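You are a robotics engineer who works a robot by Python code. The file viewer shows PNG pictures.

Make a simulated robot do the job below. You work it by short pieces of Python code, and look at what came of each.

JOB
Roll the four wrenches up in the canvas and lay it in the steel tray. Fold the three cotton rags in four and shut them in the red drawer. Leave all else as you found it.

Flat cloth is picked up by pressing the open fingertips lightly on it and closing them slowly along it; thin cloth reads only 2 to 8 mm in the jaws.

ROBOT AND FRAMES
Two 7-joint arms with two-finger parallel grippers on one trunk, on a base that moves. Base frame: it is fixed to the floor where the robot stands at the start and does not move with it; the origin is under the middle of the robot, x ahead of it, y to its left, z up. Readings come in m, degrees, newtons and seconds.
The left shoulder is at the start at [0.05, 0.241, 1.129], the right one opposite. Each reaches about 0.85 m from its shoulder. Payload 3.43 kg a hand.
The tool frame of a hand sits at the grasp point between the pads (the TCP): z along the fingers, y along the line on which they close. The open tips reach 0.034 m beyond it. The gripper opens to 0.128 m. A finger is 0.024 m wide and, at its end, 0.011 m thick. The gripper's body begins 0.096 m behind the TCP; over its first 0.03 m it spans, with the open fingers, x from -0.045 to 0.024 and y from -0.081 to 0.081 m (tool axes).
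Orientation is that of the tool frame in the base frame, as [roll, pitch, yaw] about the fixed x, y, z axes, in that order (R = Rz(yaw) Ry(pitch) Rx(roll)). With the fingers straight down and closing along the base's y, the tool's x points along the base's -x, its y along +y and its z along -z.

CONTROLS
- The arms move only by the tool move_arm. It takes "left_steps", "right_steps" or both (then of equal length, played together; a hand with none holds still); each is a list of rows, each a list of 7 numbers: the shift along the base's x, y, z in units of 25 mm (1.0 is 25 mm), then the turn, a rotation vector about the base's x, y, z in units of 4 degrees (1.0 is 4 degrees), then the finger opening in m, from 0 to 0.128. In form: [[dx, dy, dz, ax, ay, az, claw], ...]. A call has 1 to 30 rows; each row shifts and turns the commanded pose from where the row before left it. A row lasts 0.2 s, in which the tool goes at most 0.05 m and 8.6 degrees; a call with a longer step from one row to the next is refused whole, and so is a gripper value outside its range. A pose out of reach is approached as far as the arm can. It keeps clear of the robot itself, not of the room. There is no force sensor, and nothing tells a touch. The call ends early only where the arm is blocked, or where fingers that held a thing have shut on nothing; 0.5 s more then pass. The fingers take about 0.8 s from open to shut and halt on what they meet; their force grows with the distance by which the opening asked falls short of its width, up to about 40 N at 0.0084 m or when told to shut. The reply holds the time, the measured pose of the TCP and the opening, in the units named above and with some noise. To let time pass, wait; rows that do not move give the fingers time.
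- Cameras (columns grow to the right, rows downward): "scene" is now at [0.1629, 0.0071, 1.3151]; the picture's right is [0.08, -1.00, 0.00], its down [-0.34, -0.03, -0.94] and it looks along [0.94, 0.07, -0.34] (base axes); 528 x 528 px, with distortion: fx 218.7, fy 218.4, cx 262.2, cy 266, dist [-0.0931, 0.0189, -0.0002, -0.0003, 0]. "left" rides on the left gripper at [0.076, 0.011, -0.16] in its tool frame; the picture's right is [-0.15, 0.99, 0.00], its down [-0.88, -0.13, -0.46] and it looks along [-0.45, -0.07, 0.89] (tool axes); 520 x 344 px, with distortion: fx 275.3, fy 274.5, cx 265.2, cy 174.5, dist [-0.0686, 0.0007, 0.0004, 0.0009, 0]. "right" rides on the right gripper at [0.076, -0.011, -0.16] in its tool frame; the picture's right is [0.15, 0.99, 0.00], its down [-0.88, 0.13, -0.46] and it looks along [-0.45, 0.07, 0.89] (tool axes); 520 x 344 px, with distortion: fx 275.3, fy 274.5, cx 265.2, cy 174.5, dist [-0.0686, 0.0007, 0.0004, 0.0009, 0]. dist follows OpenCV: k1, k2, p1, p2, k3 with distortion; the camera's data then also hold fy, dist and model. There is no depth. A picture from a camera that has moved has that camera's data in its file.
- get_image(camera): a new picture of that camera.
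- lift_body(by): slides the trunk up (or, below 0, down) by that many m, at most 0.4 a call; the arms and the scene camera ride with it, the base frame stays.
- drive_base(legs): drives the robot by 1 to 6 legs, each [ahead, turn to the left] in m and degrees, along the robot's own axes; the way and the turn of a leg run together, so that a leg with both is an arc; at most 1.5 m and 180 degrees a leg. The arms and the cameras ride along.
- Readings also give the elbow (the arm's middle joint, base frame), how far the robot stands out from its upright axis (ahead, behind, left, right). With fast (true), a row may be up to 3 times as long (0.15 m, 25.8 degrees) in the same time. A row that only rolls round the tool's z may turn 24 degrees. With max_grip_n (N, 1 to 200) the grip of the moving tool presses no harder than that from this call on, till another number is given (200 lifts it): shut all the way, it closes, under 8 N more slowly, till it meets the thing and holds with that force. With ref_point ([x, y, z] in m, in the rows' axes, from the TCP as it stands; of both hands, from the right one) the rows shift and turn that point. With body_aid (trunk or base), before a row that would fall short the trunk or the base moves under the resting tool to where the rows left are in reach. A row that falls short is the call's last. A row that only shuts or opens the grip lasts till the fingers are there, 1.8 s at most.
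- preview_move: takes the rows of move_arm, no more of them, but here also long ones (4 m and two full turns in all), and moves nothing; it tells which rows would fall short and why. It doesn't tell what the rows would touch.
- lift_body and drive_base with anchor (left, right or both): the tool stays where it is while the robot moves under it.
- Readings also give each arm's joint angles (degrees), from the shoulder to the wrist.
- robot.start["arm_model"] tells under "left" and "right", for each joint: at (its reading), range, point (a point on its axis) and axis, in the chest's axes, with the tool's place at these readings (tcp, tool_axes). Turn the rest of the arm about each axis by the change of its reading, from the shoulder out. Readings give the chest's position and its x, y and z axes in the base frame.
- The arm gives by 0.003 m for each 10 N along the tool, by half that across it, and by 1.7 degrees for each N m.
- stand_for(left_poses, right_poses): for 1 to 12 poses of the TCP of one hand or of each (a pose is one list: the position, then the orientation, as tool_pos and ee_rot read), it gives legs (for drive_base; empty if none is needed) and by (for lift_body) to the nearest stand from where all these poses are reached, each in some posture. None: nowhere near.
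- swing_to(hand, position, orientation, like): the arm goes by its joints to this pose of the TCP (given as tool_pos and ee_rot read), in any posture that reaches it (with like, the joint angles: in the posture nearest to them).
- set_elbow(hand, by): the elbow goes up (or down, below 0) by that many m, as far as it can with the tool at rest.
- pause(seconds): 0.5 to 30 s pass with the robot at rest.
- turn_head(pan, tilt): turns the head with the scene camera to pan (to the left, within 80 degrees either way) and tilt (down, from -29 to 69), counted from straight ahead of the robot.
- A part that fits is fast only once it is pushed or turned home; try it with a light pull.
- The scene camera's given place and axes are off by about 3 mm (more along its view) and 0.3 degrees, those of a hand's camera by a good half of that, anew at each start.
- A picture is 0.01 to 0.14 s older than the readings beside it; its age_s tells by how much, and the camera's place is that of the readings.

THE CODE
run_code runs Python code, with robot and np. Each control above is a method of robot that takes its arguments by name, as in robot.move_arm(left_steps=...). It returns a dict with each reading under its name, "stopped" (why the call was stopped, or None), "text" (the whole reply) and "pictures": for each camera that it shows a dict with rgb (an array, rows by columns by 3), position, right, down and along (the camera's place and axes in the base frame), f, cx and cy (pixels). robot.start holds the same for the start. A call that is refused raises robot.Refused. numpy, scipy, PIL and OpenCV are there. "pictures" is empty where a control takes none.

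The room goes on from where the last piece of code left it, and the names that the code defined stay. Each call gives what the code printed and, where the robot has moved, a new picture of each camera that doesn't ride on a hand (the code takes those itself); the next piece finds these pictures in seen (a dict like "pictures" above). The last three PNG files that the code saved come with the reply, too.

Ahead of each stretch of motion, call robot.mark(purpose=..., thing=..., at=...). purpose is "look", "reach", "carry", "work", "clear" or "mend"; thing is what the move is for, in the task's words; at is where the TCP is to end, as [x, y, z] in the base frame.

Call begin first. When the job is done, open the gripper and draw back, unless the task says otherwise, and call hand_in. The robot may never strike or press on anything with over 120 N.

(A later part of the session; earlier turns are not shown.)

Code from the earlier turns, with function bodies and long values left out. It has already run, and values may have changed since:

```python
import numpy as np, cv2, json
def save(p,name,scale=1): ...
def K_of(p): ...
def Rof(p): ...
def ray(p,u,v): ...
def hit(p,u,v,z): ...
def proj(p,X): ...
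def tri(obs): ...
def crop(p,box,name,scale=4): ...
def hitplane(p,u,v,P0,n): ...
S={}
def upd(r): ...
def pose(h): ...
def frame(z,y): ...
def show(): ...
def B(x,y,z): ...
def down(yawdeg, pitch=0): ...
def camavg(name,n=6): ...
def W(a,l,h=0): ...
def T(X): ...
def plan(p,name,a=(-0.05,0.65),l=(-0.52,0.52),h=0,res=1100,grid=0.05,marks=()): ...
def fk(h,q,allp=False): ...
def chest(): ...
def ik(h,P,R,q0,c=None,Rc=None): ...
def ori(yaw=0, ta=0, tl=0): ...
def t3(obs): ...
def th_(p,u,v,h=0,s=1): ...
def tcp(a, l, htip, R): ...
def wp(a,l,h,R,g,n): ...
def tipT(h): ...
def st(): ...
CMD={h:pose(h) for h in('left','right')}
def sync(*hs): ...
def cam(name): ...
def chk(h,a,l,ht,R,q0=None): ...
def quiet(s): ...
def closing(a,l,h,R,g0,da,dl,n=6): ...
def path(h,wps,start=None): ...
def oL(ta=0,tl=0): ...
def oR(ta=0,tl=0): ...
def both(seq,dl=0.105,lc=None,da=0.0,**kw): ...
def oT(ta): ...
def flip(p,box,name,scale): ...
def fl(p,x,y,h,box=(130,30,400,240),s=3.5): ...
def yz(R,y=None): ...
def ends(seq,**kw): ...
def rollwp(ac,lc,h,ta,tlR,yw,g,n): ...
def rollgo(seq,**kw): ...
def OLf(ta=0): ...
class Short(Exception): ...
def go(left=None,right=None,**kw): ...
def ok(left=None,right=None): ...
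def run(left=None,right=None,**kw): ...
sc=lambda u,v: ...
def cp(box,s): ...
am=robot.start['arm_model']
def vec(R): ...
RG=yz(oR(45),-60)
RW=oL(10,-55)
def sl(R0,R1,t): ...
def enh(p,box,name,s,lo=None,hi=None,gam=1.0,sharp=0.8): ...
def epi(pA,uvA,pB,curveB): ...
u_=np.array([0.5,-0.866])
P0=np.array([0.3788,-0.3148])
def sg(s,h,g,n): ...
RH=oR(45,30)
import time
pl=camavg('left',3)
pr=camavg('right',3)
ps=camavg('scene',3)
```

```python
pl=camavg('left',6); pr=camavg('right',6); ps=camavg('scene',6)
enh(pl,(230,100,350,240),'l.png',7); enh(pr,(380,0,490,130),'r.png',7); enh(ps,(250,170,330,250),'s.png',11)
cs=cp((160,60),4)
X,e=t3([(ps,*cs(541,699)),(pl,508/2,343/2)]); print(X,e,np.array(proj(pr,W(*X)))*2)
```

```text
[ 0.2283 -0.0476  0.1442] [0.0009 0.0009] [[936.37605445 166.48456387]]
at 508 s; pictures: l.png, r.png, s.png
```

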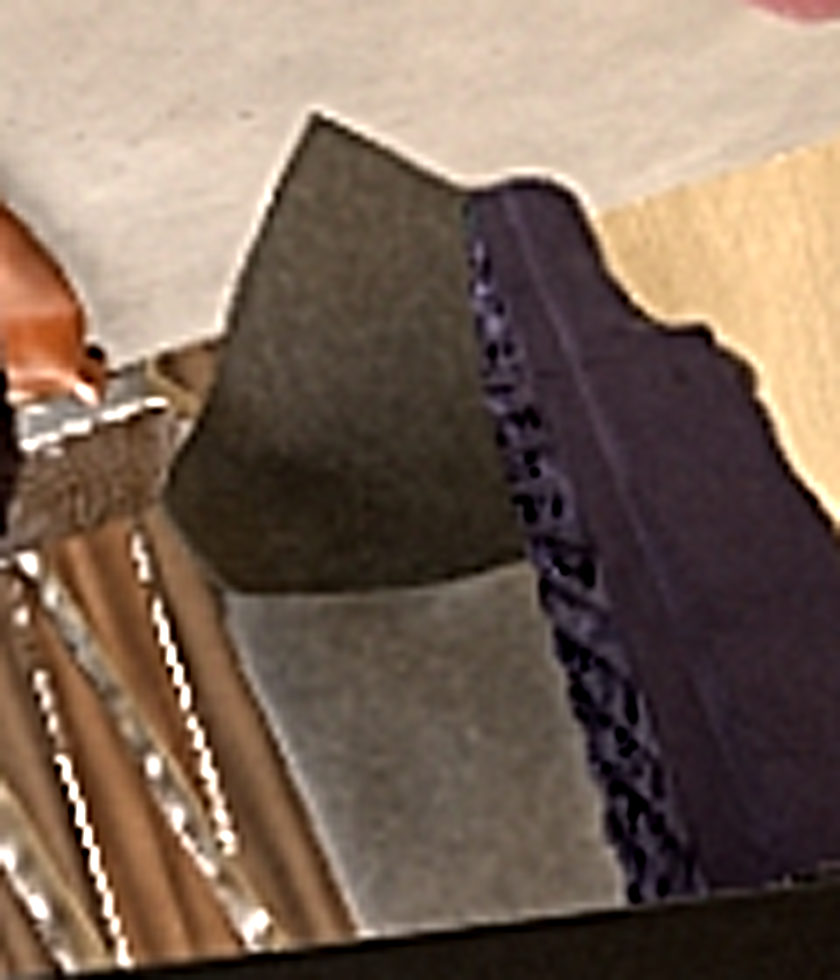

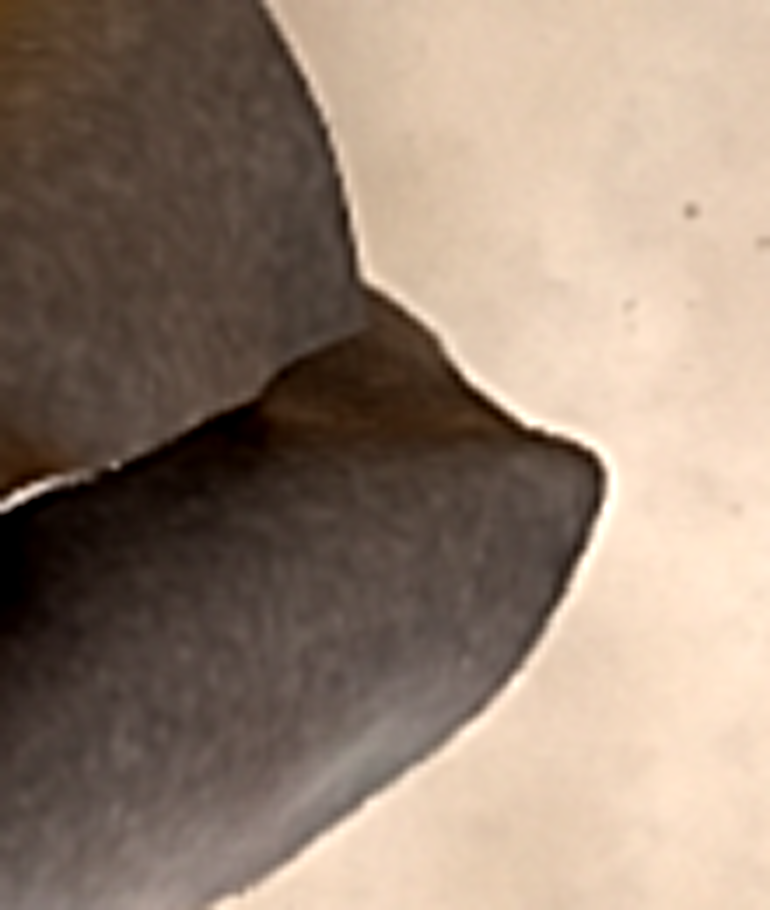

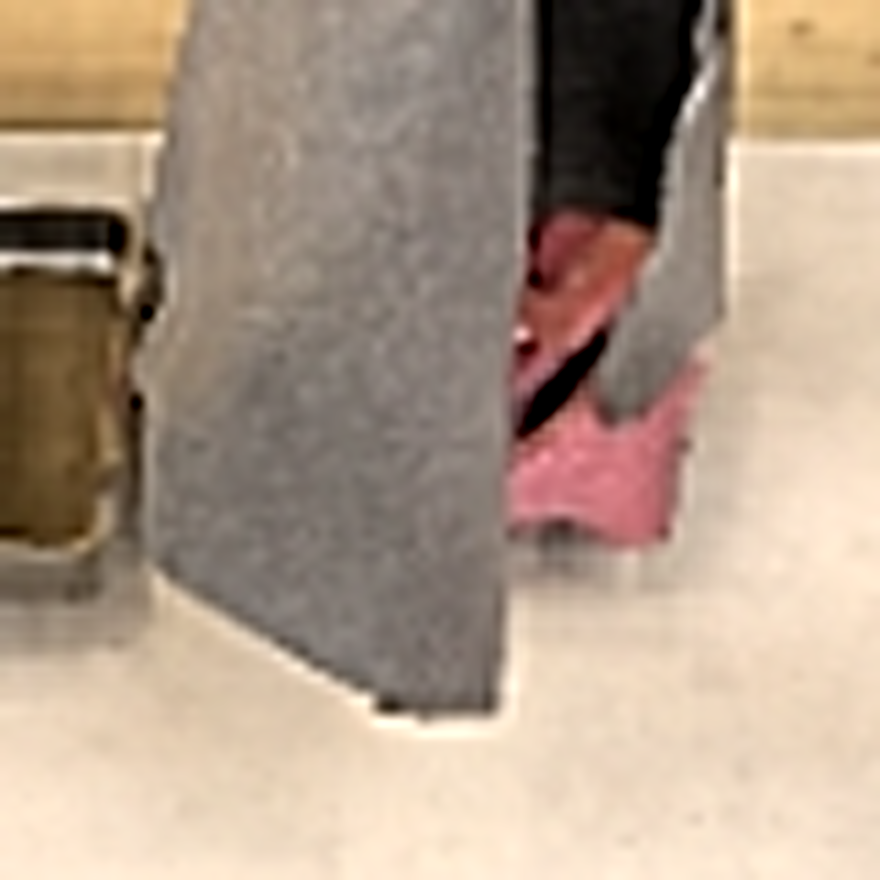

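```python
cL=cp((230,100),7); cR=cp((380,0),7); cS=cp((250,170),11)
def back(X): 
    X=W(*X); return ((np.array(proj(pl,X))-[230,100]+.5)*7).round(), ((np.array(proj(pr,X))-[380,0]+.5)*7).round(), ((np.array(proj(ps,X))-[250,170]+.5)*11).round()
for luv in ((225,592),(162,497),(315,115)):
  for suv in ((497,712),(375,708),(425,718),(152,560)):
    X,e=t3([(ps,*cS(*suv)),(pl,*cL(*luv))]); 
    if e.max()<0.005: print(luv,suv,X,e,back(X)[1], np.linalg.norm(X-tipT('right')).round(3))
for ruv in ((607,470),(365,325),(365,285)):
  for suv in ((497,712),(375,708),(425,718),(610,415)):
    X,e=t3([(ps,*cS(*suv)),(pr,*cR(*ruv))]); 
    if e.max()<0.004: print('R',ruv,suv,X,e,back(X)[0], np.linalg.norm(X-tipT('right')).round(3))
```

```text
(225, 592) (152, 560) [0.2399 0.0277 0.1782] [0.0022 0.0022] [[215. 929.]] 0.24
(162, 497) (497, 712) [ 0.2278 -0.0471  0.1431] [0.0023 0.0023] [[624. 588.]] 0.264
(162, 497) (375, 708) [ 0.2284 -0.0207  0.1467] [0.0003 0.0003] [[508. 712.]] 0.262
(162, 497) (425, 718) [ 0.2275 -0.0316  0.1446] [0.0002 0.0002] [[559. 664.]] 0.263
(315, 115) (497, 712) [ 0.2908 -0.0622  0.0613] [0.0034 0.0034] [[546. 193.]] 0.339
(315, 115) (375, 708) [ 0.2871 -0.0299  0.0713] [0.0011 0.0011] [[438. 364.]] 0.329
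(315, 115) (425, 718) [ 0.2879 -0.0433  0.0664] [0.001 0.001] [[487. 296.]] 0.333
R (607, 470) (497, 712) [ 0.2443 -0.052   0.1245] [0.0012 0.0012] [[218. 410.]] 0.279
R (365, 325) (610, 415) [ 0.2805 -0.0732  0.1803] [0.0024 0.0024] [[437. 597.]] 0.221
R (365, 285) (610, 415) [ 0.2856 -0.0751  0.1746] [0.003 0.003] [[449. 569.]] 0.227
at 508 s; pictures: none, as the robot has not moved
```

```python
qR=S['right_joint angles']; qL=S['left_joint angles']
tipR=tipT('right'); C2=np.array([0.2443,-0.052,0.1245]); 
def rotT(v,deg): c,s=np.cos(np.radians(deg)),np.sin(np.radians(deg)); return np.array([c*v[0]-s*v[1],s*v[0]+c*v[1],v[2]])
for y in (-60,-75,-90):
    for pos in ((0.36,-0.05,0.385),(0.36,-0.13,0.385),(0.42,-0.05,0.40)):
        print(y,'C2',(np.array(pos)+rotT(C2-tipR,y)).round(3),end=' '); chk('right',*pos,yz(RH,y))
for hd in (0,20,35):
  for ta in (70,85):
    for yaw in (0,180):
        R_=yz(ori(yaw,ta,0),hd); print(hd,ta,yaw,vec(R_)[0],end=' '); chk('left',0.34,0.0,0.12,R_)
```

```text
-60 C2 [ 0.335 -0.012  0.11 ] right (0.36, -0.05, 0.385) 0.0 0.0 [ 106.   14.  -86.   97.   54. -106.   31.] [ 0.11 -0.27  0.51]
-60 C2 [ 0.335 -0.092  0.11 ] right (0.36, -0.13, 0.385) 0.0 0.0 [ 103.   29.  -82.  107.   52. -105.   25.] [ 0.09 -0.34  0.49]
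-60 C2 [ 0.395 -0.012  0.125] right (0.42, -0.05, 0.4) 0.0 0.0 [106.  11. -86.  82.  52. -98.  22.] [ 0.11 -0.25  0.51]
-75 C2 [ 0.345 -0.007  0.11 ] right (0.36, -0.05, 0.385) 0.0 0.0 [ 106.    5.  -87.   83.   54. -114.   38.] [ 0.12 -0.22  0.51]
-75 C2 [ 0.345 -0.087  0.11 ] right (0.36, -0.13, 0.385) 0.0 0.0 [ 105.   19.  -86.   96.   53. -113.   36.] [ 0.11 -0.29  0.51]
-75 C2 [ 0.405 -0.007  0.125] right (0.42, -0.05, 0.4) 0.0 0.0 [ 107.    0.  -88.   66.   52. -105.   28.] [ 0.11 -0.19  0.52]
-90 C2 [ 0.357 -0.004  0.11 ] right (0.36, -0.05, 0.385) 0.0 0.0 [ 112.   -6.  -97.   65.   65. -114.   46.] [ 0.1  -0.16  0.54]
-90 C2 [ 0.357 -0.084  0.11 ] right (0.36, -0.13, 0.385) 0.0 0.0 [ 112.    9.  -97.   81.   64. -114.   46.] [ 0.11 -0.24  0.54]
-90 C2 [ 0.417 -0.004  0.125] right (0.42, -0.05, 0.4) 0.0 0.0 [ 107.  -14.  -92.   41.   53. -108.   30.] [ 0.1  -0.12  0.52]
0 70 0 [-0.34  0.   -0.94] left (0.34, 0.0, 0.12) 0.0 0.0 [  18.   -2.  -54.   96.  135.   68. -120.] [-0.08  0.24  0.14]
0 70 180 [ 0.34 -0.    0.94] left (0.34, 0.0, 0.12) 0.0 0.0 [  70.    5. -110.   96.   -2.  -91.  -70.] [0.11 0.28 0.31]
0 85 0 [-0.09  0.   -1.  ] left (0.34, 0.0, 0.12) 0.0 0.0 [   8.   -6.  -49.   88.  105.   51. -103.] [-0.13  0.23  0.13]
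0 85 180 [ 0.09 -0.    1.  ] left (0.34, 0.0, 0.12) 0.0 0.0 [ 48.   7. -97.  88. -38. -87. -78.] [0.05 0.29 0.22]
20 70 0 [-0.32 -0.12 -0.94] left (0.34, 0.0, 0.12) 0.0 0.0 [  20.  -19.  -51.   76.  118.   81. -108.] [-0.07  0.15  0.16]
20 70 180 [0.32 0.12 0.94] left (0.34, 0.0, 0.12) 0.0 0.0 [  73.  -12. -114.   76.   16. -103.  -60.] [0.1  0.19 0.33]
20 85 0 [-0.08 -0.03 -1.  ] left (0.34, 0.0, 0.12) 0.0 0.0 [ 16. -20. -50.  65.  95.  74. -93.] [-0.09  0.15  0.16]
20 85 180 [0.08 0.03 1.  ] left (0.34, 0.0, 0.12) 0.0 0.0 [  54.  -12. -104.   65.  -21. -105.  -70.] [0.06 0.19 0.25]
35 70 0 [-0.28 -0.2  -0.94] left (0.34, 0.0, 0.12) 0.0 0.0 [ 52. -22. -85.  52. 163. 106. -77.] [0.04 0.14 0.26]
35 70 180 [0.28 0.2  0.94] left (0.34, 0.0, 0.12) 0.0 0.0 [  59.  -22.  -95.   52.   -2. -107.  -70.] [0.06 0.14 0.28]
35 85 0 [-0.07 -0.05 -1.  ] left (0.34, 0.0, 0.12) 7.3 3.3 [ 46. -22. -90.  47. 149. 105. -73.] [0.02 0.14 0.24]
35 85 180 [0.07 0.05 1.  ] left (0.34, 0.0, 0.12) 7.3 3.3 [  46.  -22.  -90.   47.  -31. -105.  -73.] [0.02 0.14 0.24]
at 508 s; pictures: none, as the robot has not moved
```

```python
RNG=np.array(am['right']['range'])
def marg(q): return float(np.min(np.minimum(q-RNG[:,0],RNG[:,1]-q)))
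def prev(h,wps):
    t=robot.preview_move(**{h+'_steps':path(h,wps,CMD[h])})['text']; return 'ok' if 'every row is in reach' in t else t[:230]
for y in (-70,-85):
    for pos in ((0.36,0.0,0.385),(0.36,0.05,0.385),(0.40,0.0,0.385),(0.40,-0.05,0.385),(0.33,-0.03,0.37),(0.36,-0.05,0.37)):
        print(y,pos,prev('right',[wp(*pos,yz(RH,y),0,14)]))
for hd in (-10,0,15):
  for l in (0.0,0.05,0.1):
    R_=yz(ori(0,72,0),hd); print(hd,l,prev('left',[wp(0.28,l+0.02,0.12,R_,0.04,16),wp(0.37,l,0.115,R_,0.04,4)]))
```

```text
-70 (0.36, 0.0, 0.385) ok
-70 (0.36, 0.05, 0.385) ok
-70 (0.4, 0.0, 0.385) ok
-70 (0.4, -0.05, 0.385) ok
-70 (0.33, -0.03, 0.37) ok
-70 (0.36, -0.05, 0.37) ok
-85 (0.36, 0.0, 0.385) ok
-85 (0.36, 0.05, 0.385) right hand would fall short: row 14 (row 14: the arm would meet the robot's body; short by 0.011 m and 6.0 degrees; no clear posture reaches the last pose from here; it does with the tool turned by [-12.0, -7.0, 5.0] degrees about
-85 (0.4, 0.0, 0.385) ok
-85 (0.4, -0.05, 0.385) ok
-85 (0.33, -0.03, 0.37) ok
-85 (0.36, -0.05, 0.37) ok
-10 0.0 ok
-10 0.05 ok
-10 0.1 ok
0 0.0 ok
0 0.05 ok
0 0.1 ok
15 0.0 ok
15 0.05 ok
15 0.1 ok
at 508 s; pictures: scene
```

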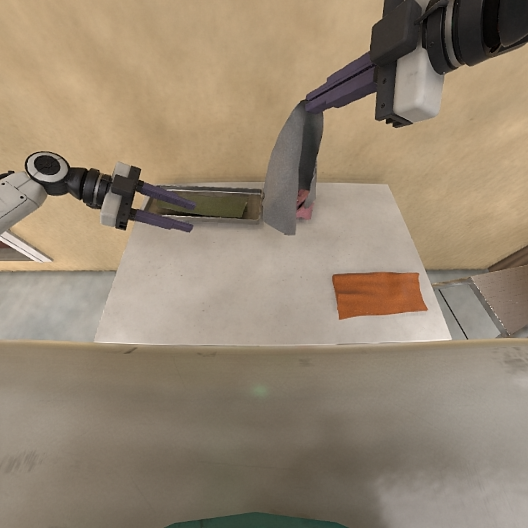

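```python
RH2=yz(RH,-80); RL2=yz(ori(0,82,0),8)
robot.mark(purpose='reach',thing='second corner of the gray cotton rag',at=list(map(float,tcp(0.28,0.03,0.135,RL2))))
r=run(left=[wp(0.245,0.12,0.16,sl(RW,RL2,0.6),0.04,9),wp(0.275,0.03,0.135,RL2,0.04,7)],
      right=[wp(0.365,-0.013,0.40,yz(RH,-74),0,13),wp(0.37,-0.01,0.40,RH2,0,3)])
st()
time.sleep(2.0)
pl=camavg('left',4); save(pl,'l.png',2)
pr=camavg('right',4); save(pr,'r.png',2)
ps=camavg('scene',4); crop(ps,(160,60,400,300),'s.png',4)
```

```text
left tip [0.2758 0.0315 0.1361] gap 0.0402 q [34.9, 7.5, -87.6, 99.6, 133.2, 98.1, -92.3] elb [-0.    0.29  0.17]
right tip [ 0.3699 -0.0089  0.3991] gap 0.0019 q [117.3, -8.4, -101.7, 65.1, 71.1, -105.0, 41.2] elb [ 0.09 -0.15  0.56]
t 513.3 None [-0.4, 0.001] [-0.2278  0.0307 -0.8   ]
at 514 s; pictures: scene, l.png, r.png, s.png
```

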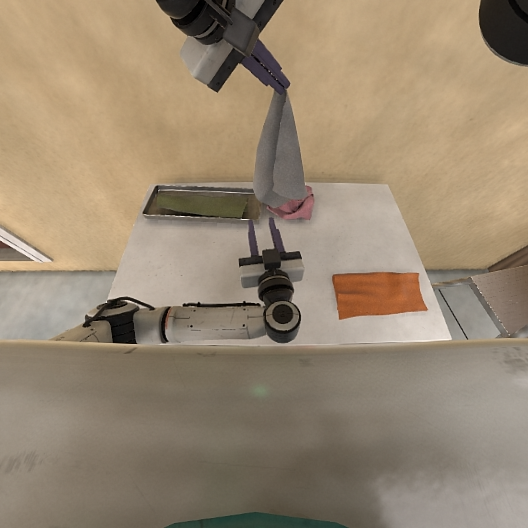

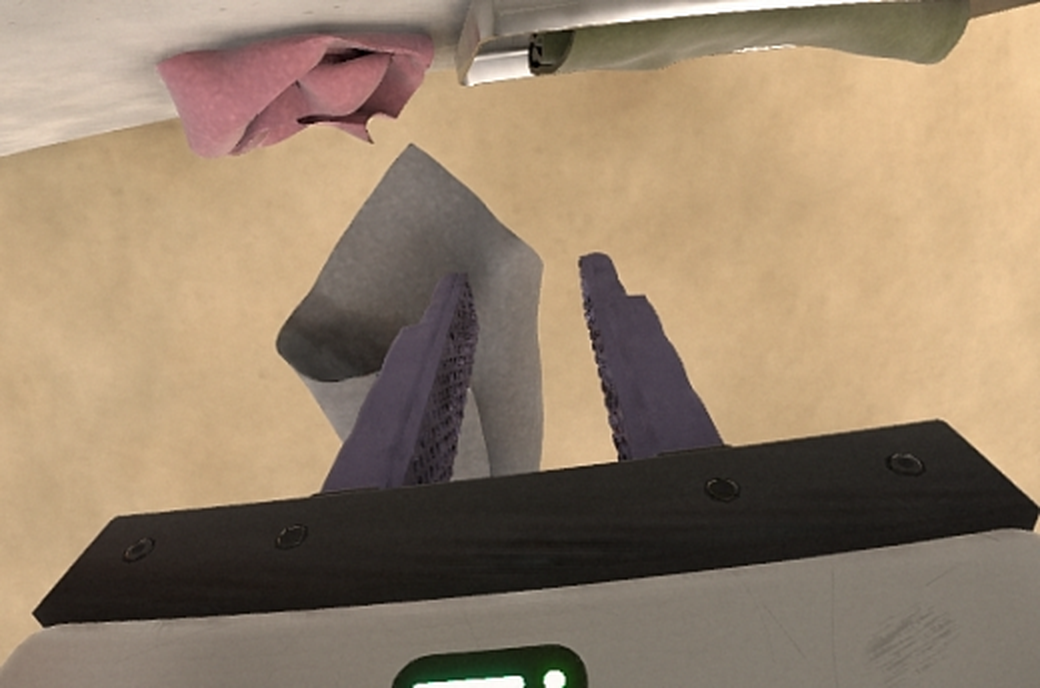

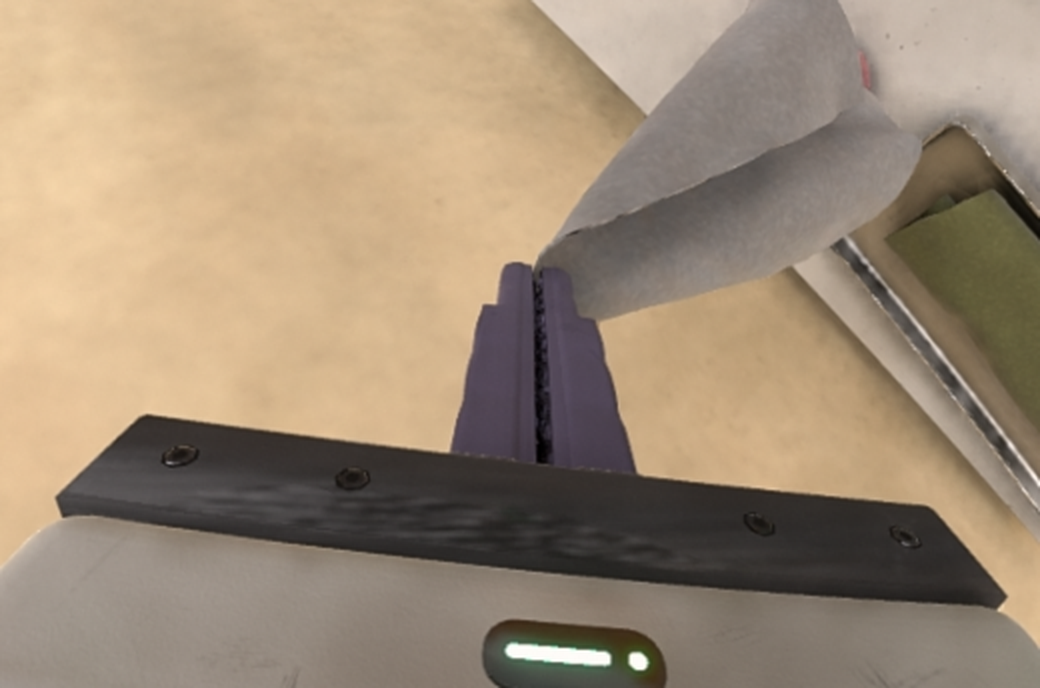

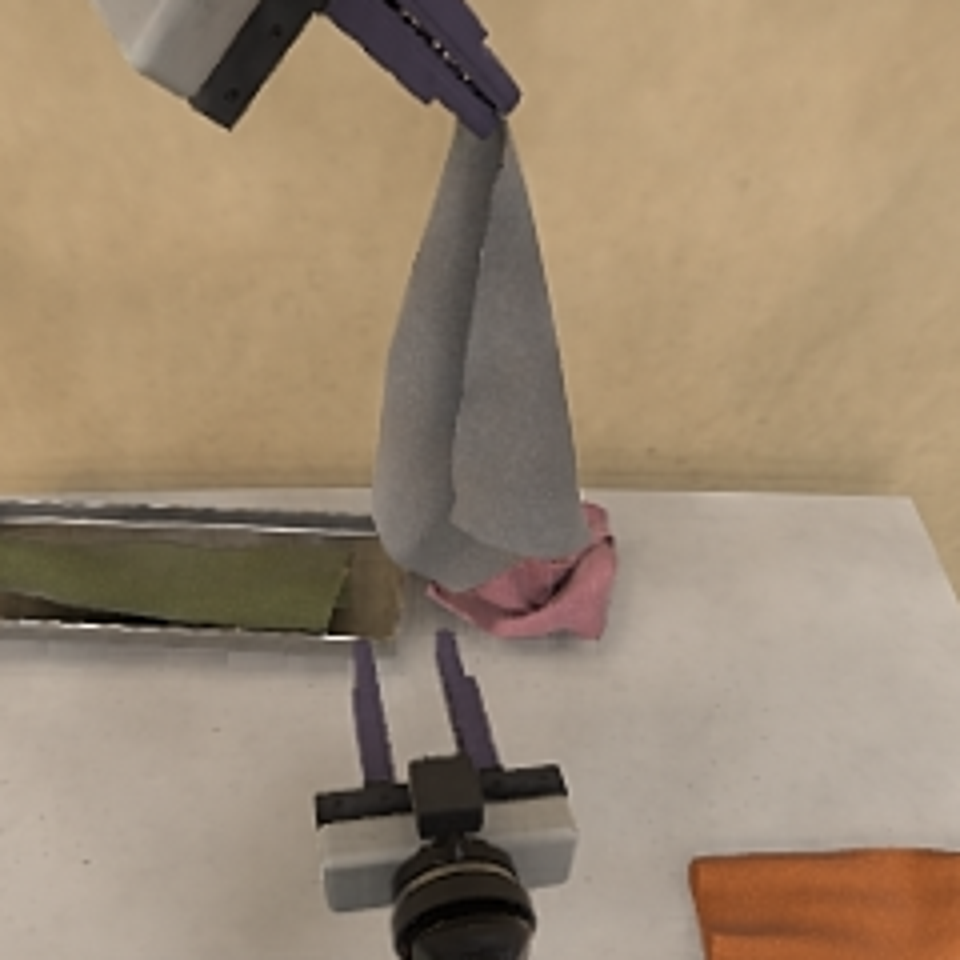

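```python
pl=camavg('left',6); pr=camavg('right',8); ps=camavg('scene',10)
enh(pl,(130,120,290,250),'l.png',6); enh(pr,(350,0,480,130),'r.png',7); enh(ps,(245,150,320,225),'s.png',12,lo=60,hi=180)
```

```text
at 514 s; pictures: l.png, r.png, s.png
```

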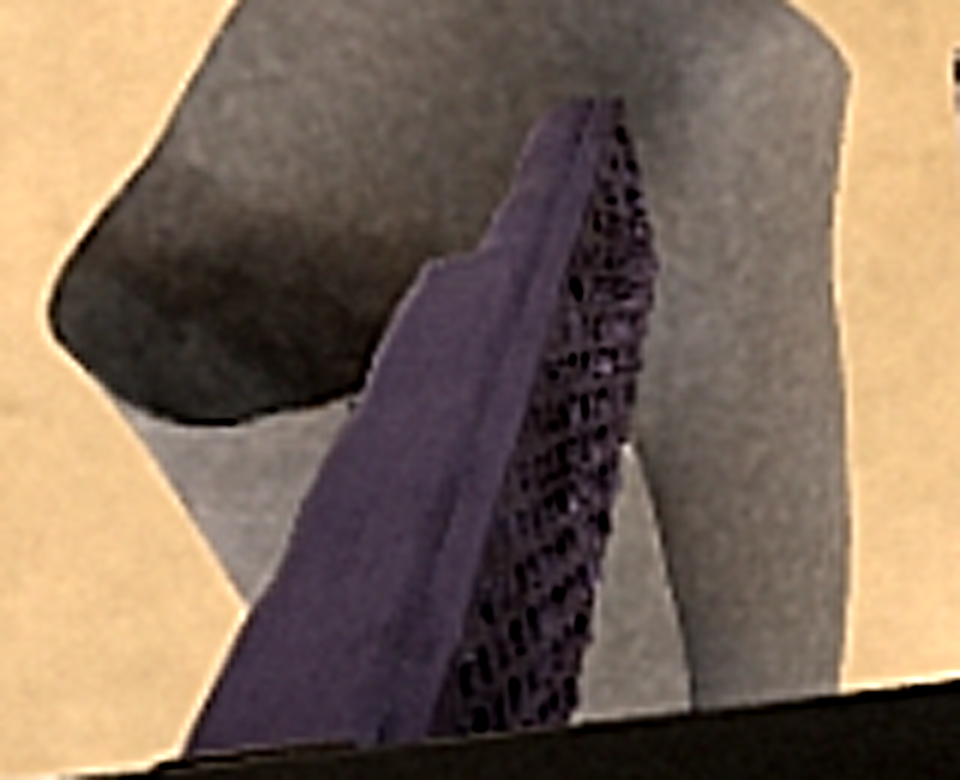

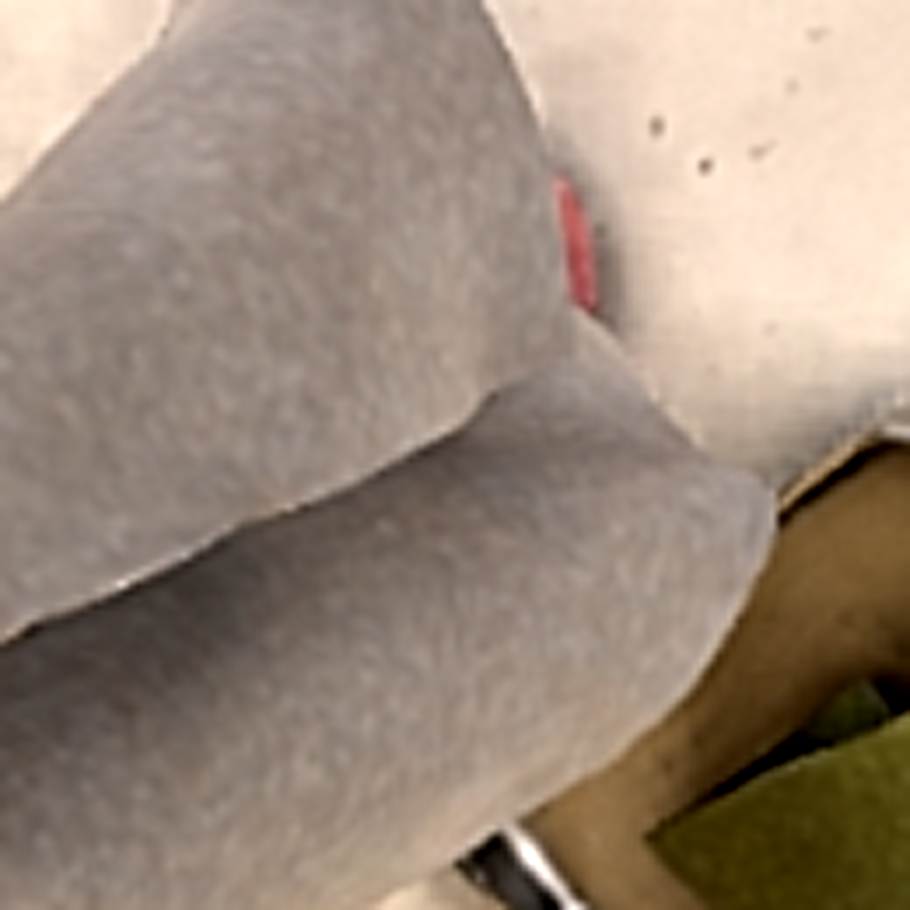

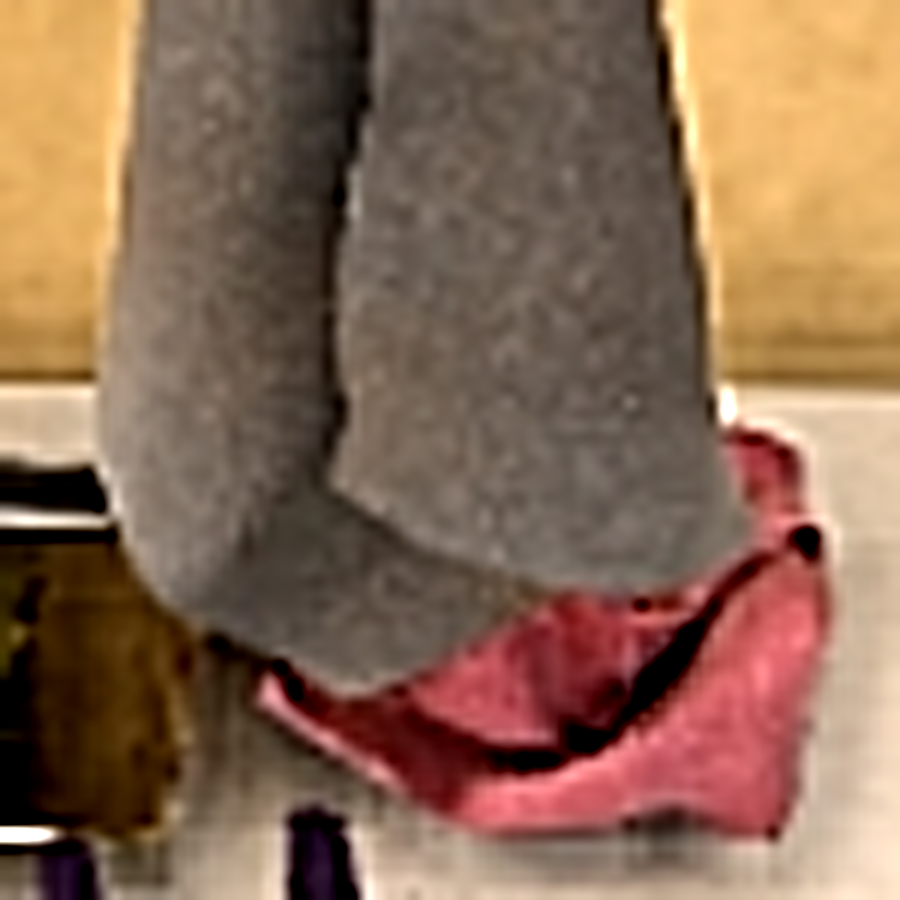

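```python
bL,sL=(130,120),6; bR,sR=(350,0),7; bS,sS=(245,150),12
cL=cp(bL,sL); cR=cp(bR,sR); cS=cp(bS,sS)
def back(X): 
    X=W(*X); return [((np.array(proj(p,X))-b+.5)*s).round().ravel() for p,b,s in((pl,bL,sL),(pr,bR,sR),(ps,bS,sS))]
X,e=t3([(ps,*cS(330,485)),(pr,*cR(573,345))]); print('C4',X,e,back(X))
edgeL=[cL(*x) for x in ((560,330),(600,390),(630,445),(660,520),(685,620),(695,710))]
print(epi(ps,cS(330,485),pl,edgeL))
for uv in ((345,420),(338,330),(345,220),(365,100)): print('edgeA',uv,epi(ps,cS(*uv),pl,edgeL), epi(ps,cS(*uv),pr,[cR(*x) for x in ((573,345),(500,390),(470,425),(240,525),(0,645))]))
bot=[cL(*x) for x in ((560,360),(360,390),(290,412),(215,425),(130,400),(50,315),(80,240),(160,145))]
for uv in ((400,535),(480,570),(570,590),(680,590),(750,530)): print('bot',uv,epi(ps,cS(*uv),pl,bot),epi(ps,cS(*uv),pr,[cR(*x) for x in ((573,345),(565,280),(545,150),(485,0))]))
print('lobe',t3([(pl,*cL(850,75)),(pr,*cR(775,500))]), epi(ps,cS(100,400),pl,[cL(*x) for x in ((850,75),(835,250),(850,500),(842,690))]))
print('C3',t3([(pl,412/2,144/2),(ps,*cS(360,695))]))
```

```text
C4 [0.3448 0.0019 0.18  ] [0.0032 0.0032] [array([643., 359.]), array([592., 357.]), array([345., 482.])]
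(array([0.3069, 0.0047, 0.2115]), 0.0025405075091866026)
edgeA (345, 420) (array([0.3186, 0.0029, 0.2176]), 0.0013112530278956514) (array([0.3333, 0.0028, 0.2057]), 0.00046965921597464847)
edgeA (338, 330) (array([0.3348, 0.0032, 0.226 ]), 0.0022895067870875602) (array([0.3208, 0.0063, 0.2368]), 9.20735733513634e-06)
edgeA (345, 220) (array([0.3548, 0.0019, 0.2365]), 0.0019765756381162456) (array([0.3277, 0.0056, 0.2558]), 0.00012644633706596818)
edgeA (365, 100) (array([ 0.377 , -0.0006,  0.2481]), 0.0004146262798812085) (array([0.3294, 0.003 , 0.2792]), 0.00013057817556603925)
bot (400, 535) (array([ 0.3348, -0.0104,  0.1743]), 0.0007096167391592371) (array([ 0.3479, -0.0109,  0.1627]), 5.4834675430471804e-05)
bot (480, 570) (array([ 0.3275, -0.026 ,  0.1715]), 0.0002898860455777777) (array([ 0.3344, -0.0272,  0.1651]), 5.846500810202795e-05)
bot (570, 590) (array([ 0.3232, -0.045 ,  0.17  ]), 0.0001396659263543319) (array([ 0.3236, -0.0454,  0.1696]), 0.00018185993083113007)
bot (680, 590) (array([ 0.3239, -0.0686,  0.1695]), 0.00011183333287021983) (array([ 0.3261, -0.0596,  0.1645]), 0.009902593937047363)
bot (750, 530) (array([ 0.3443, -0.086 ,  0.168 ]), 9.863018264060877e-05) (array([ 0.317 , -0.0613,  0.1879]), 0.017883446436568855)
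lobe (array([0.3589, 0.0407, 0.1401]), array([0.0058, 0.0058])) (array([0.4101, 0.0543, 0.1487]), 0.0017384235987474167)
C3 (array([ 0.3943, -0.0094,  0.0682]), array([0.0013, 0.0013]))
at 514 s; pictures: none, as the robot has not moved
```

```python
RL3=yz(ori(0,85,0),-85); print(vec(RL3))
robot.mark(purpose='reach',thing='second corner of the gray cotton rag',at=list(map(float,tcp(0.330,-0.014,0.193,RL3))))
r=run(left=[wp(0.29,0.06,0.17,sl(RL2,RL3,0.55),0.036,7),wp(0.322,0.065,0.197,RL3,0.036,5)])
st()
pl=camavg('left',4); save(pl,'l.png',2)
ps=camavg('scene',6); enh(ps,(200,130,330,240),'s.png',8,lo=40,hi=200)
for X in ((0.3448,0.0019,0.18),(0.3333,0.0028,0.2057),(0.3275,-0.026,0.1715)): print(np.array(proj(pl,W(*X)))*2)
```

```text
[array([-0.01,  0.09, -1.  ]), array([1.  , 0.09, 0.  ]), array([ 0.09, -0.99, -0.09])]
left tip [0.3217 0.0669 0.1976] gap 0.0362 q [84.5, 36.1, -123.4, 68.1, 27.9, 59.0, 51.4] elb [0.08 0.44 0.39]
right tip [ 0.3693 -0.0086  0.3995] gap 0.0019 q [117.2, -8.3, -101.7, 65.3, 71.0, -105.1, 41.3] elb [ 0.09 -0.15  0.56]
t 517.6 None [-0.4, 0.001] [-0.2278  0.0308 -0.8   ]
[[563.58567457 213.76695647]]
[[547.13321334 270.26214229]]
[[521.50087945 195.46177706]]
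at 518 s; pictures: scene, l.png, s.png
```

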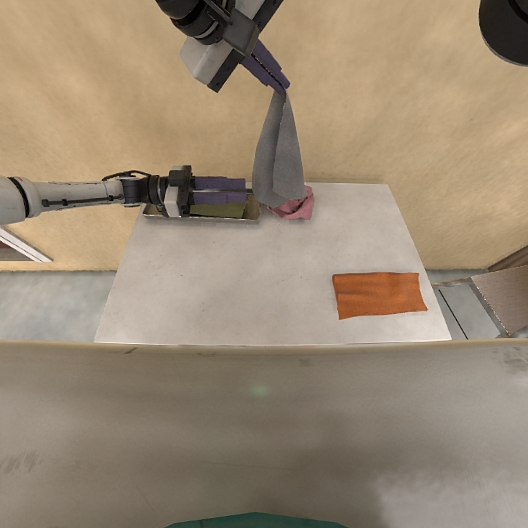

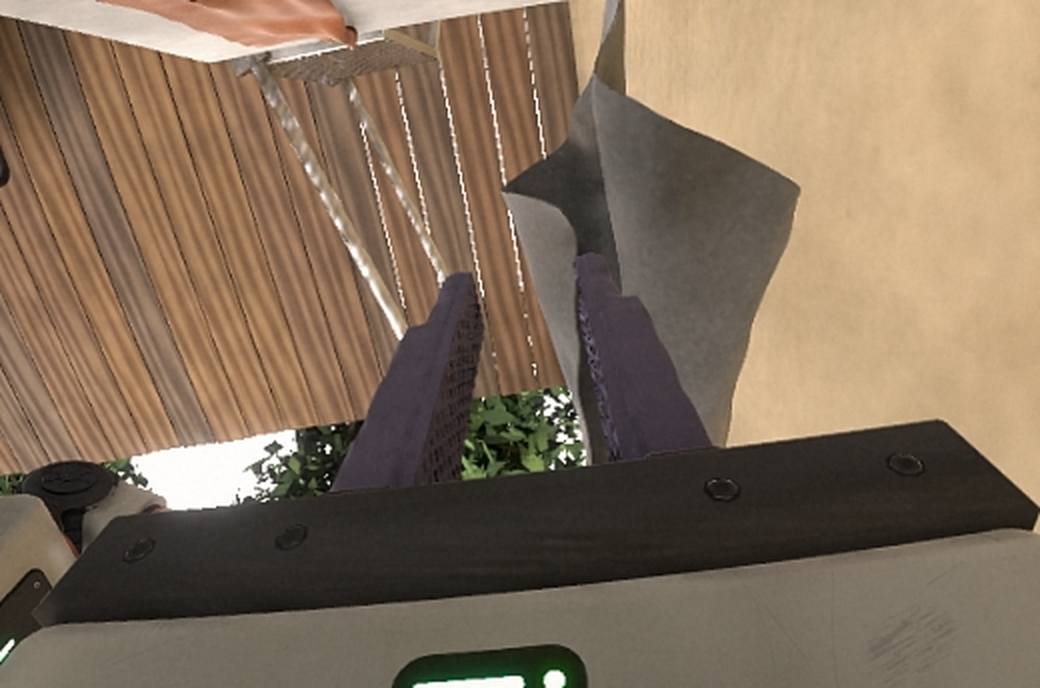

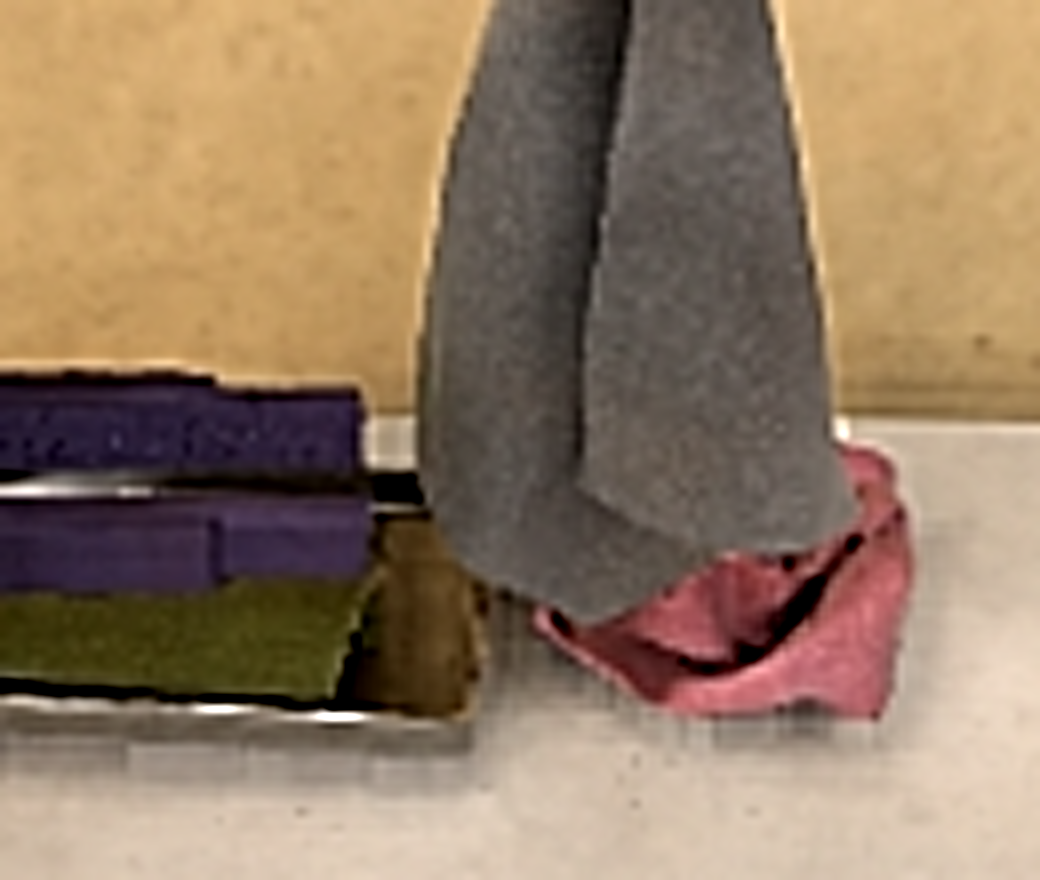

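```python
pl=camavg('left',8)
bL,sL=(235,70),7; cL=cp(bL,sL); enh(pl,(235,70,335,210),'l.png',7,lo=30,hi=190)
bS,sS=(200,130),8; cS=cp(bS,sS)
cur=[(x/2,y/2) for x,y in ((505,190),(530,197),(558,208),(574,228),(578,255),(578,330))]
print('C4',epi(ps,cS(580,485),pl,cur))
for uv in ((585,430),(583,370),(595,280)): print('edge',uv,epi(ps,cS(*uv),pl,cur))
for uv in ((620,512),(680,540),(750,552)): print('bot',uv,epi(ps,cS(*uv),pl,cur))
lob=[(x/2,y/2) for x,y in ((594,78),(598,130),(608,200),(618,270),(622,295))]
for uv in ((470,500),(470,400),(480,300)): print('lobe',uv,epi(ps,cS(*uv),pl,lob))
```

```text
C4 (array([0.3439, 0.0049, 0.1793]), 0.00010539619277782145)
edge (585, 430) (array([0.3489, 0.0039, 0.1969]), 4.23648870029158e-06)
edge (583, 370) (array([0.3462, 0.0056, 0.2214]), 0.00022490883865409233)
edge (595, 280) (array([0.348 , 0.0011, 0.2445]), 0.0052566003314930875)
bot (620, 512) (array([ 0.3368, -0.0078,  0.1745]), 0.0001555264014931758)
bot (680, 540) (array([ 0.3279, -0.0265,  0.1713]), 1.7776553750391218e-05)
bot (750, 552) (array([ 0.3232, -0.0483,  0.171 ]), 0.0001358692878759441)
lobe (470, 500) (array([0.3588, 0.04  , 0.16  ]), 0.00027546259433044085)
lobe (470, 400) (array([0.3603, 0.0396, 0.1995]), 0.00027290485114688754)
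lobe (480, 300) (array([0.3673, 0.0334, 0.2214]), 0.00770833144577549)
at 518 s; pictures: l.png
```

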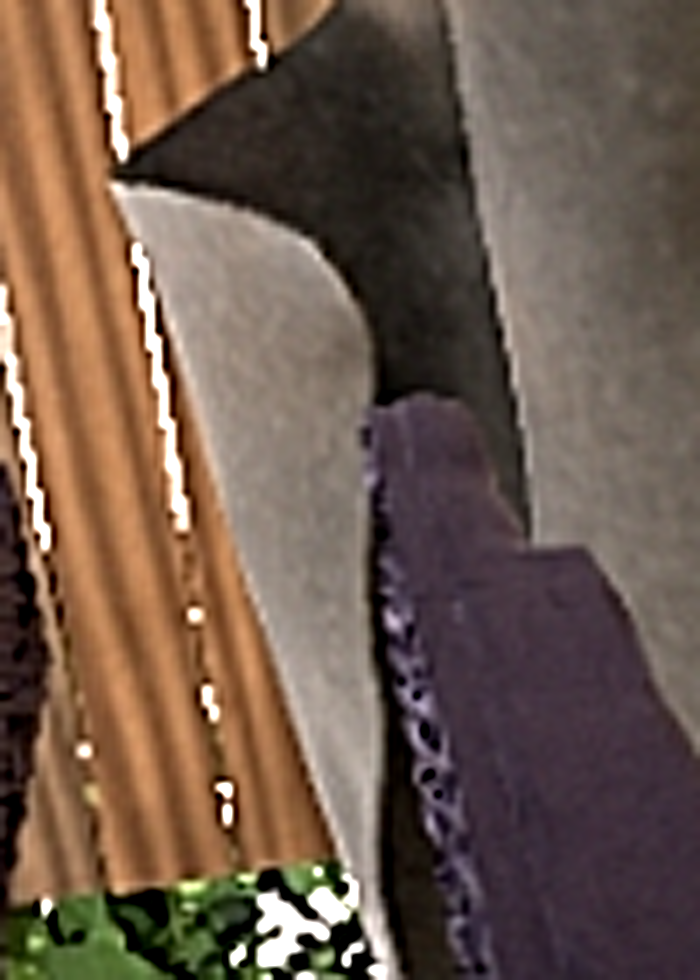

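```python
RL3=yz(ori(0,85,0),-75)
r=run(left=[wp(0.3265,0.035,0.194,RL3,0.04,3),wp(0.3402,-0.0138,0.192,RL3,0.04,4)])
st()
pl=camavg('left',4); save(pl,'l.png',2)
ps=camavg('scene',6); enh(ps,(200,130,330,240),'s.png',8,lo=40,hi=200)
```

```text
left tip [ 0.3402 -0.0122  0.1929] gap 0.0402 q [80.8, 32.5, -115.8, 77.7, 38.3, 37.0, 40.9] elb [0.08 0.42 0.38]
right tip [ 0.3696 -0.0088  0.3991] gap 0.0019 q [117.4, -8.4, -101.6, 65.1, 71.1, -105.1, 41.0] elb [ 0.09 -0.15  0.56]
t 519.7 None [-0.4, 0.001] [-0.2278  0.0308 -0.8   ]
at 520 s; pictures: scene, l.png, s.png
```

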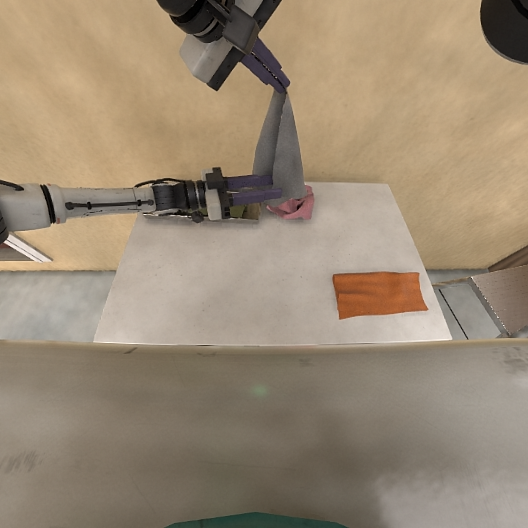

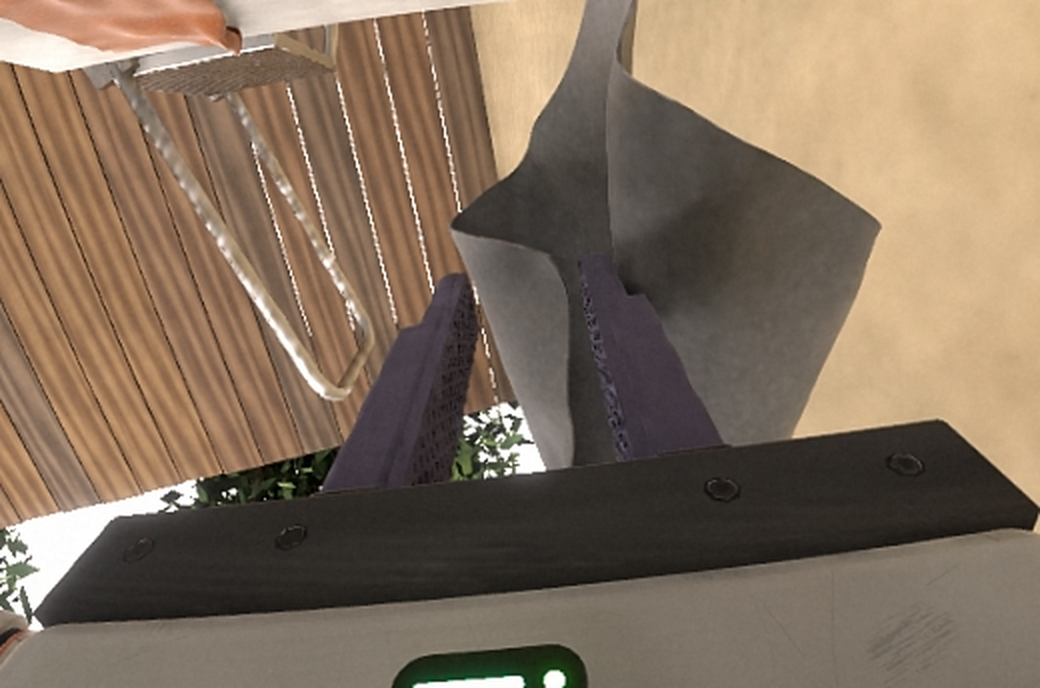

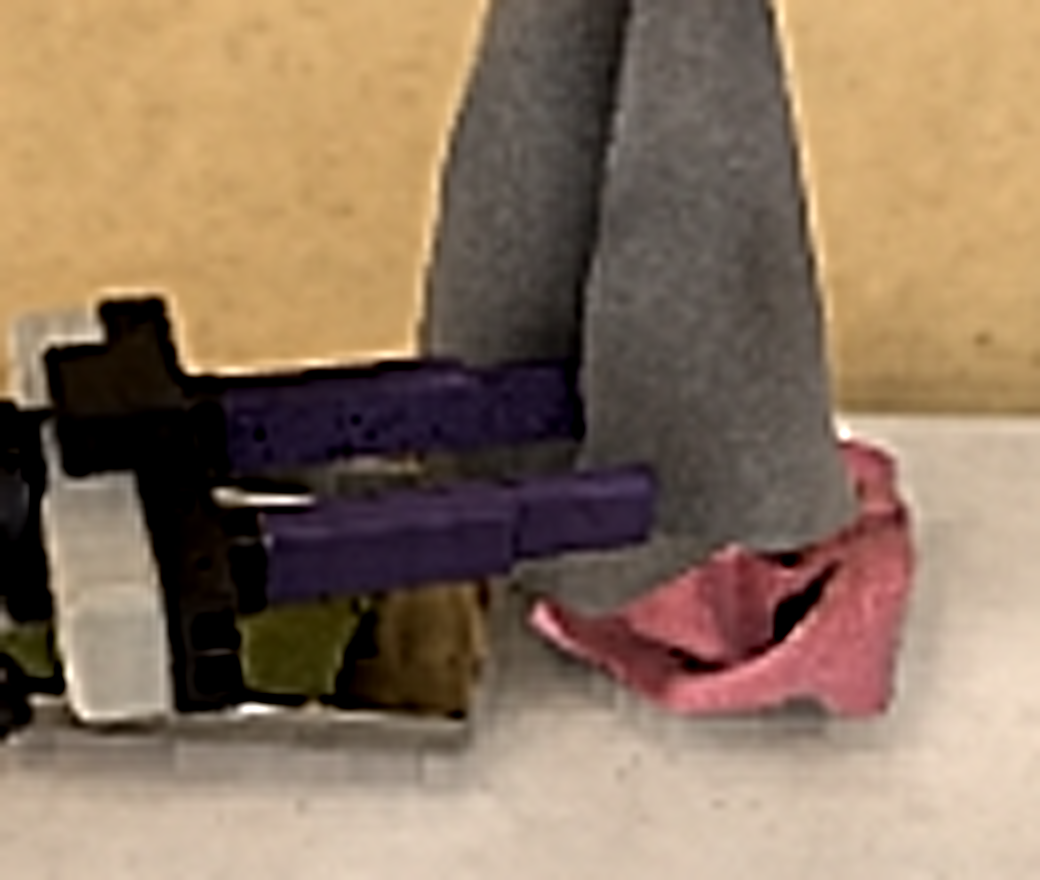

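```python
r=run(left=[wp(0.3405,-0.0165,0.192,RL3,0.0,6),wp(0.3395,-0.0165,0.193,RL3,0.0,2)])
st()
pl=camavg('left',3); save(pl,'l.png',2)
def pv(left,right):
    a_={h+'_steps':path(h,w,CMD[h]) for h,w in(('left',left),('right',right))}
    return a_
qr=S['right_joint angles']; ql=S['left_joint angles']
print('right')
qr=chk('right',0.28,0.05,0.33,sl(RH2,oL(20,45),0.5),qr)
for a,h,ta,tl in ((0.2,0.28,20,45),(0.11,0.26,5,45),(0.24,0.125,15,40),(0.18,0.09,20,35),(0.122,0.012,22,30)): qr=chk('right',a,0.19,h,oL(ta,tl),qr)
print('left')
for a,h,ta,tl in ((0.2,0.28,20,-40),(0.11,0.26,5,-35),(0.24,0.125,15,-25),(0.18,0.09,20,-20),(0.122,0.012,22,-10)): ql=chk('left',a,0.41,h,oL(ta,tl),ql)
```

```text
left tip [ 0.3394 -0.0147  0.194 ] gap 0.0019 q [80.7, 32.4, -115.4, 78.2, 38.4, 36.3, 40.7] elb [0.08 0.42 0.38]
right tip [ 0.3695 -0.0087  0.3993] gap 0.0019 q [117.4, -8.4, -101.6, 65.1, 71.1, -105.1, 41.1] elb [ 0.09 -0.15  0.56]
t 523.4 None [-0.4, 0.001] [-0.2278  0.0308 -0.8   ]
right
right (0.28, 0.05, 0.33) 0.0 0.0 [ 104.    3.  -78.   69.   91. -103.   97.] [ 0.12 -0.21  0.51]
right (0.2, 0.19, 0.28) 0.0 0.0 [ 66.  12. -59. 110.  62. -74. 167.] [ 0.1  -0.26  0.31]
right (0.11, 0.19, 0.26) 0.0 0.0 [ 46.  -1. -45. 118.  56. -97. 171.] [ 0.05 -0.19  0.22]
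right (0.24, 0.19, 0.125) 0.0 0.0 [ 43.   4. -51.  94.  48. -74. 146.] [ 0.04 -0.22  0.21]
right (0.18, 0.19, 0.09) 0.0 0.0 [ 35.   6. -60. 106.  32. -77. 155.] [ 0.01 -0.22  0.18]
right (0.122, 0.19, 0.012) 0.0 0.0 [ 26.   6. -70. 107.  16. -74. 161.] [-0.04 -0.23  0.15]
left
left (0.2, 0.41, 0.28) 0.0 0.0 [101.  91. -92.  95. -50.  79.  85.] [-0.17  0.58  0.43]
left (0.11, 0.41, 0.26) 0.0 0.0 [100.  98. -89. 105. -54.  91.  99.] [-0.2   0.58  0.42]
left (0.24, 0.41, 0.125) 0.0 0.0 [ 87.  81. -98.  95. -67.  60.  92.] [-0.11  0.57  0.42]
left (0.18, 0.41, 0.09) 0.0 0.0 [  83.   93. -102.  113.  -81.   48.   98.] [-0.18  0.58  0.42]
left (0.122, 0.41, 0.012) 0.0 0.0 [  76.   96. -114.  124. -118.   35.  126.] [-0.2   0.58  0.42]
at 524 s; pictures: scene, l.png
```

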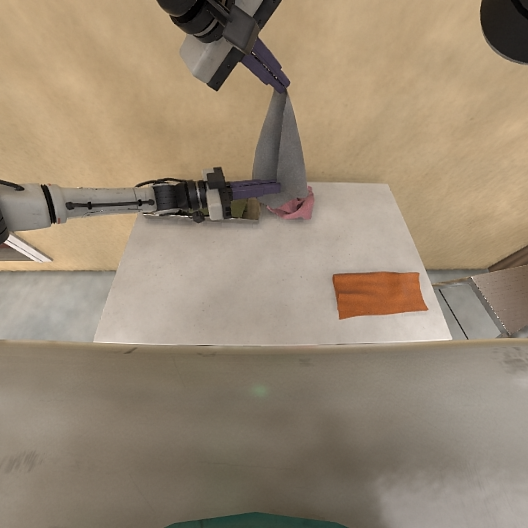

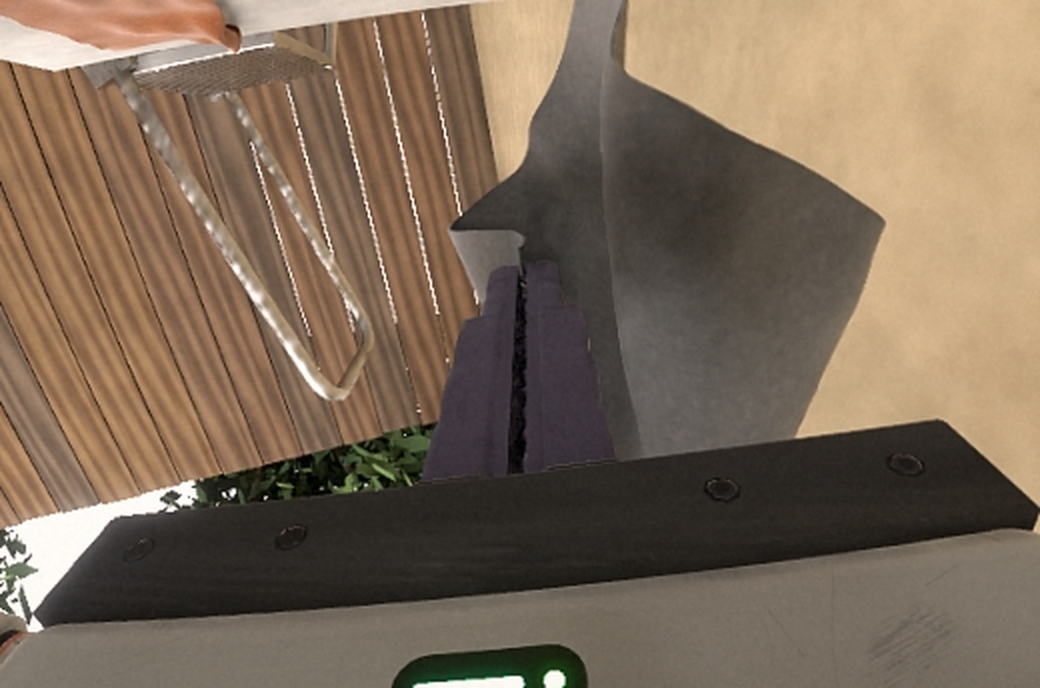

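```python
RRs=yz(oL(15,42),18); RLs=oL(15,-40)
robot.mark(purpose='work',thing='gray cotton rag',at=list(map(float,tcp(0.20,0.185,0.29,RRs))))
r=run(left=[wp(0.28,0.16,0.245,sl(RL3,RLs,0.35),0,8),wp(0.235,0.31,0.28,sl(RL3,RLs,0.7),0,6),wp(0.20,0.40,0.29,RLs,0,6)],
      right=[wp(0.31,0.03,0.40,sl(RH2,RRs,0.42),0,8),wp(0.245,0.11,0.35,sl(RH2,RRs,0.73),0,6),wp(0.20,0.185,0.29,RRs,0,6)])
st()
time.sleep(1.0)
pl=camavg('left',3); save(pl,'l.png',2)
pr=camavg('right',3); save(pr,'r.png',2)
ps=camavg('scene',4); crop(ps,(0,100,280,360),'s.png',3.6)
```

```text
left tip [0.1993 0.4006 0.2906] gap 0.0019 q [125.6, 87.3, -116.1, 92.6, -49.1, 82.6, 90.3] elb [-0.15  0.58  0.44]
right tip [0.1988 0.1885 0.2898] gap 0.0019 q [84.4, 16.1, -73.5, 94.3, 97.6, -62.3, 141.7] elb [ 0.12 -0.28  0.4 ]
t 528.1 None [-0.4, 0.001] [-0.2278  0.0308 -0.8   ]
at 530 s; pictures: scene, l.png, r.png, s.png
```

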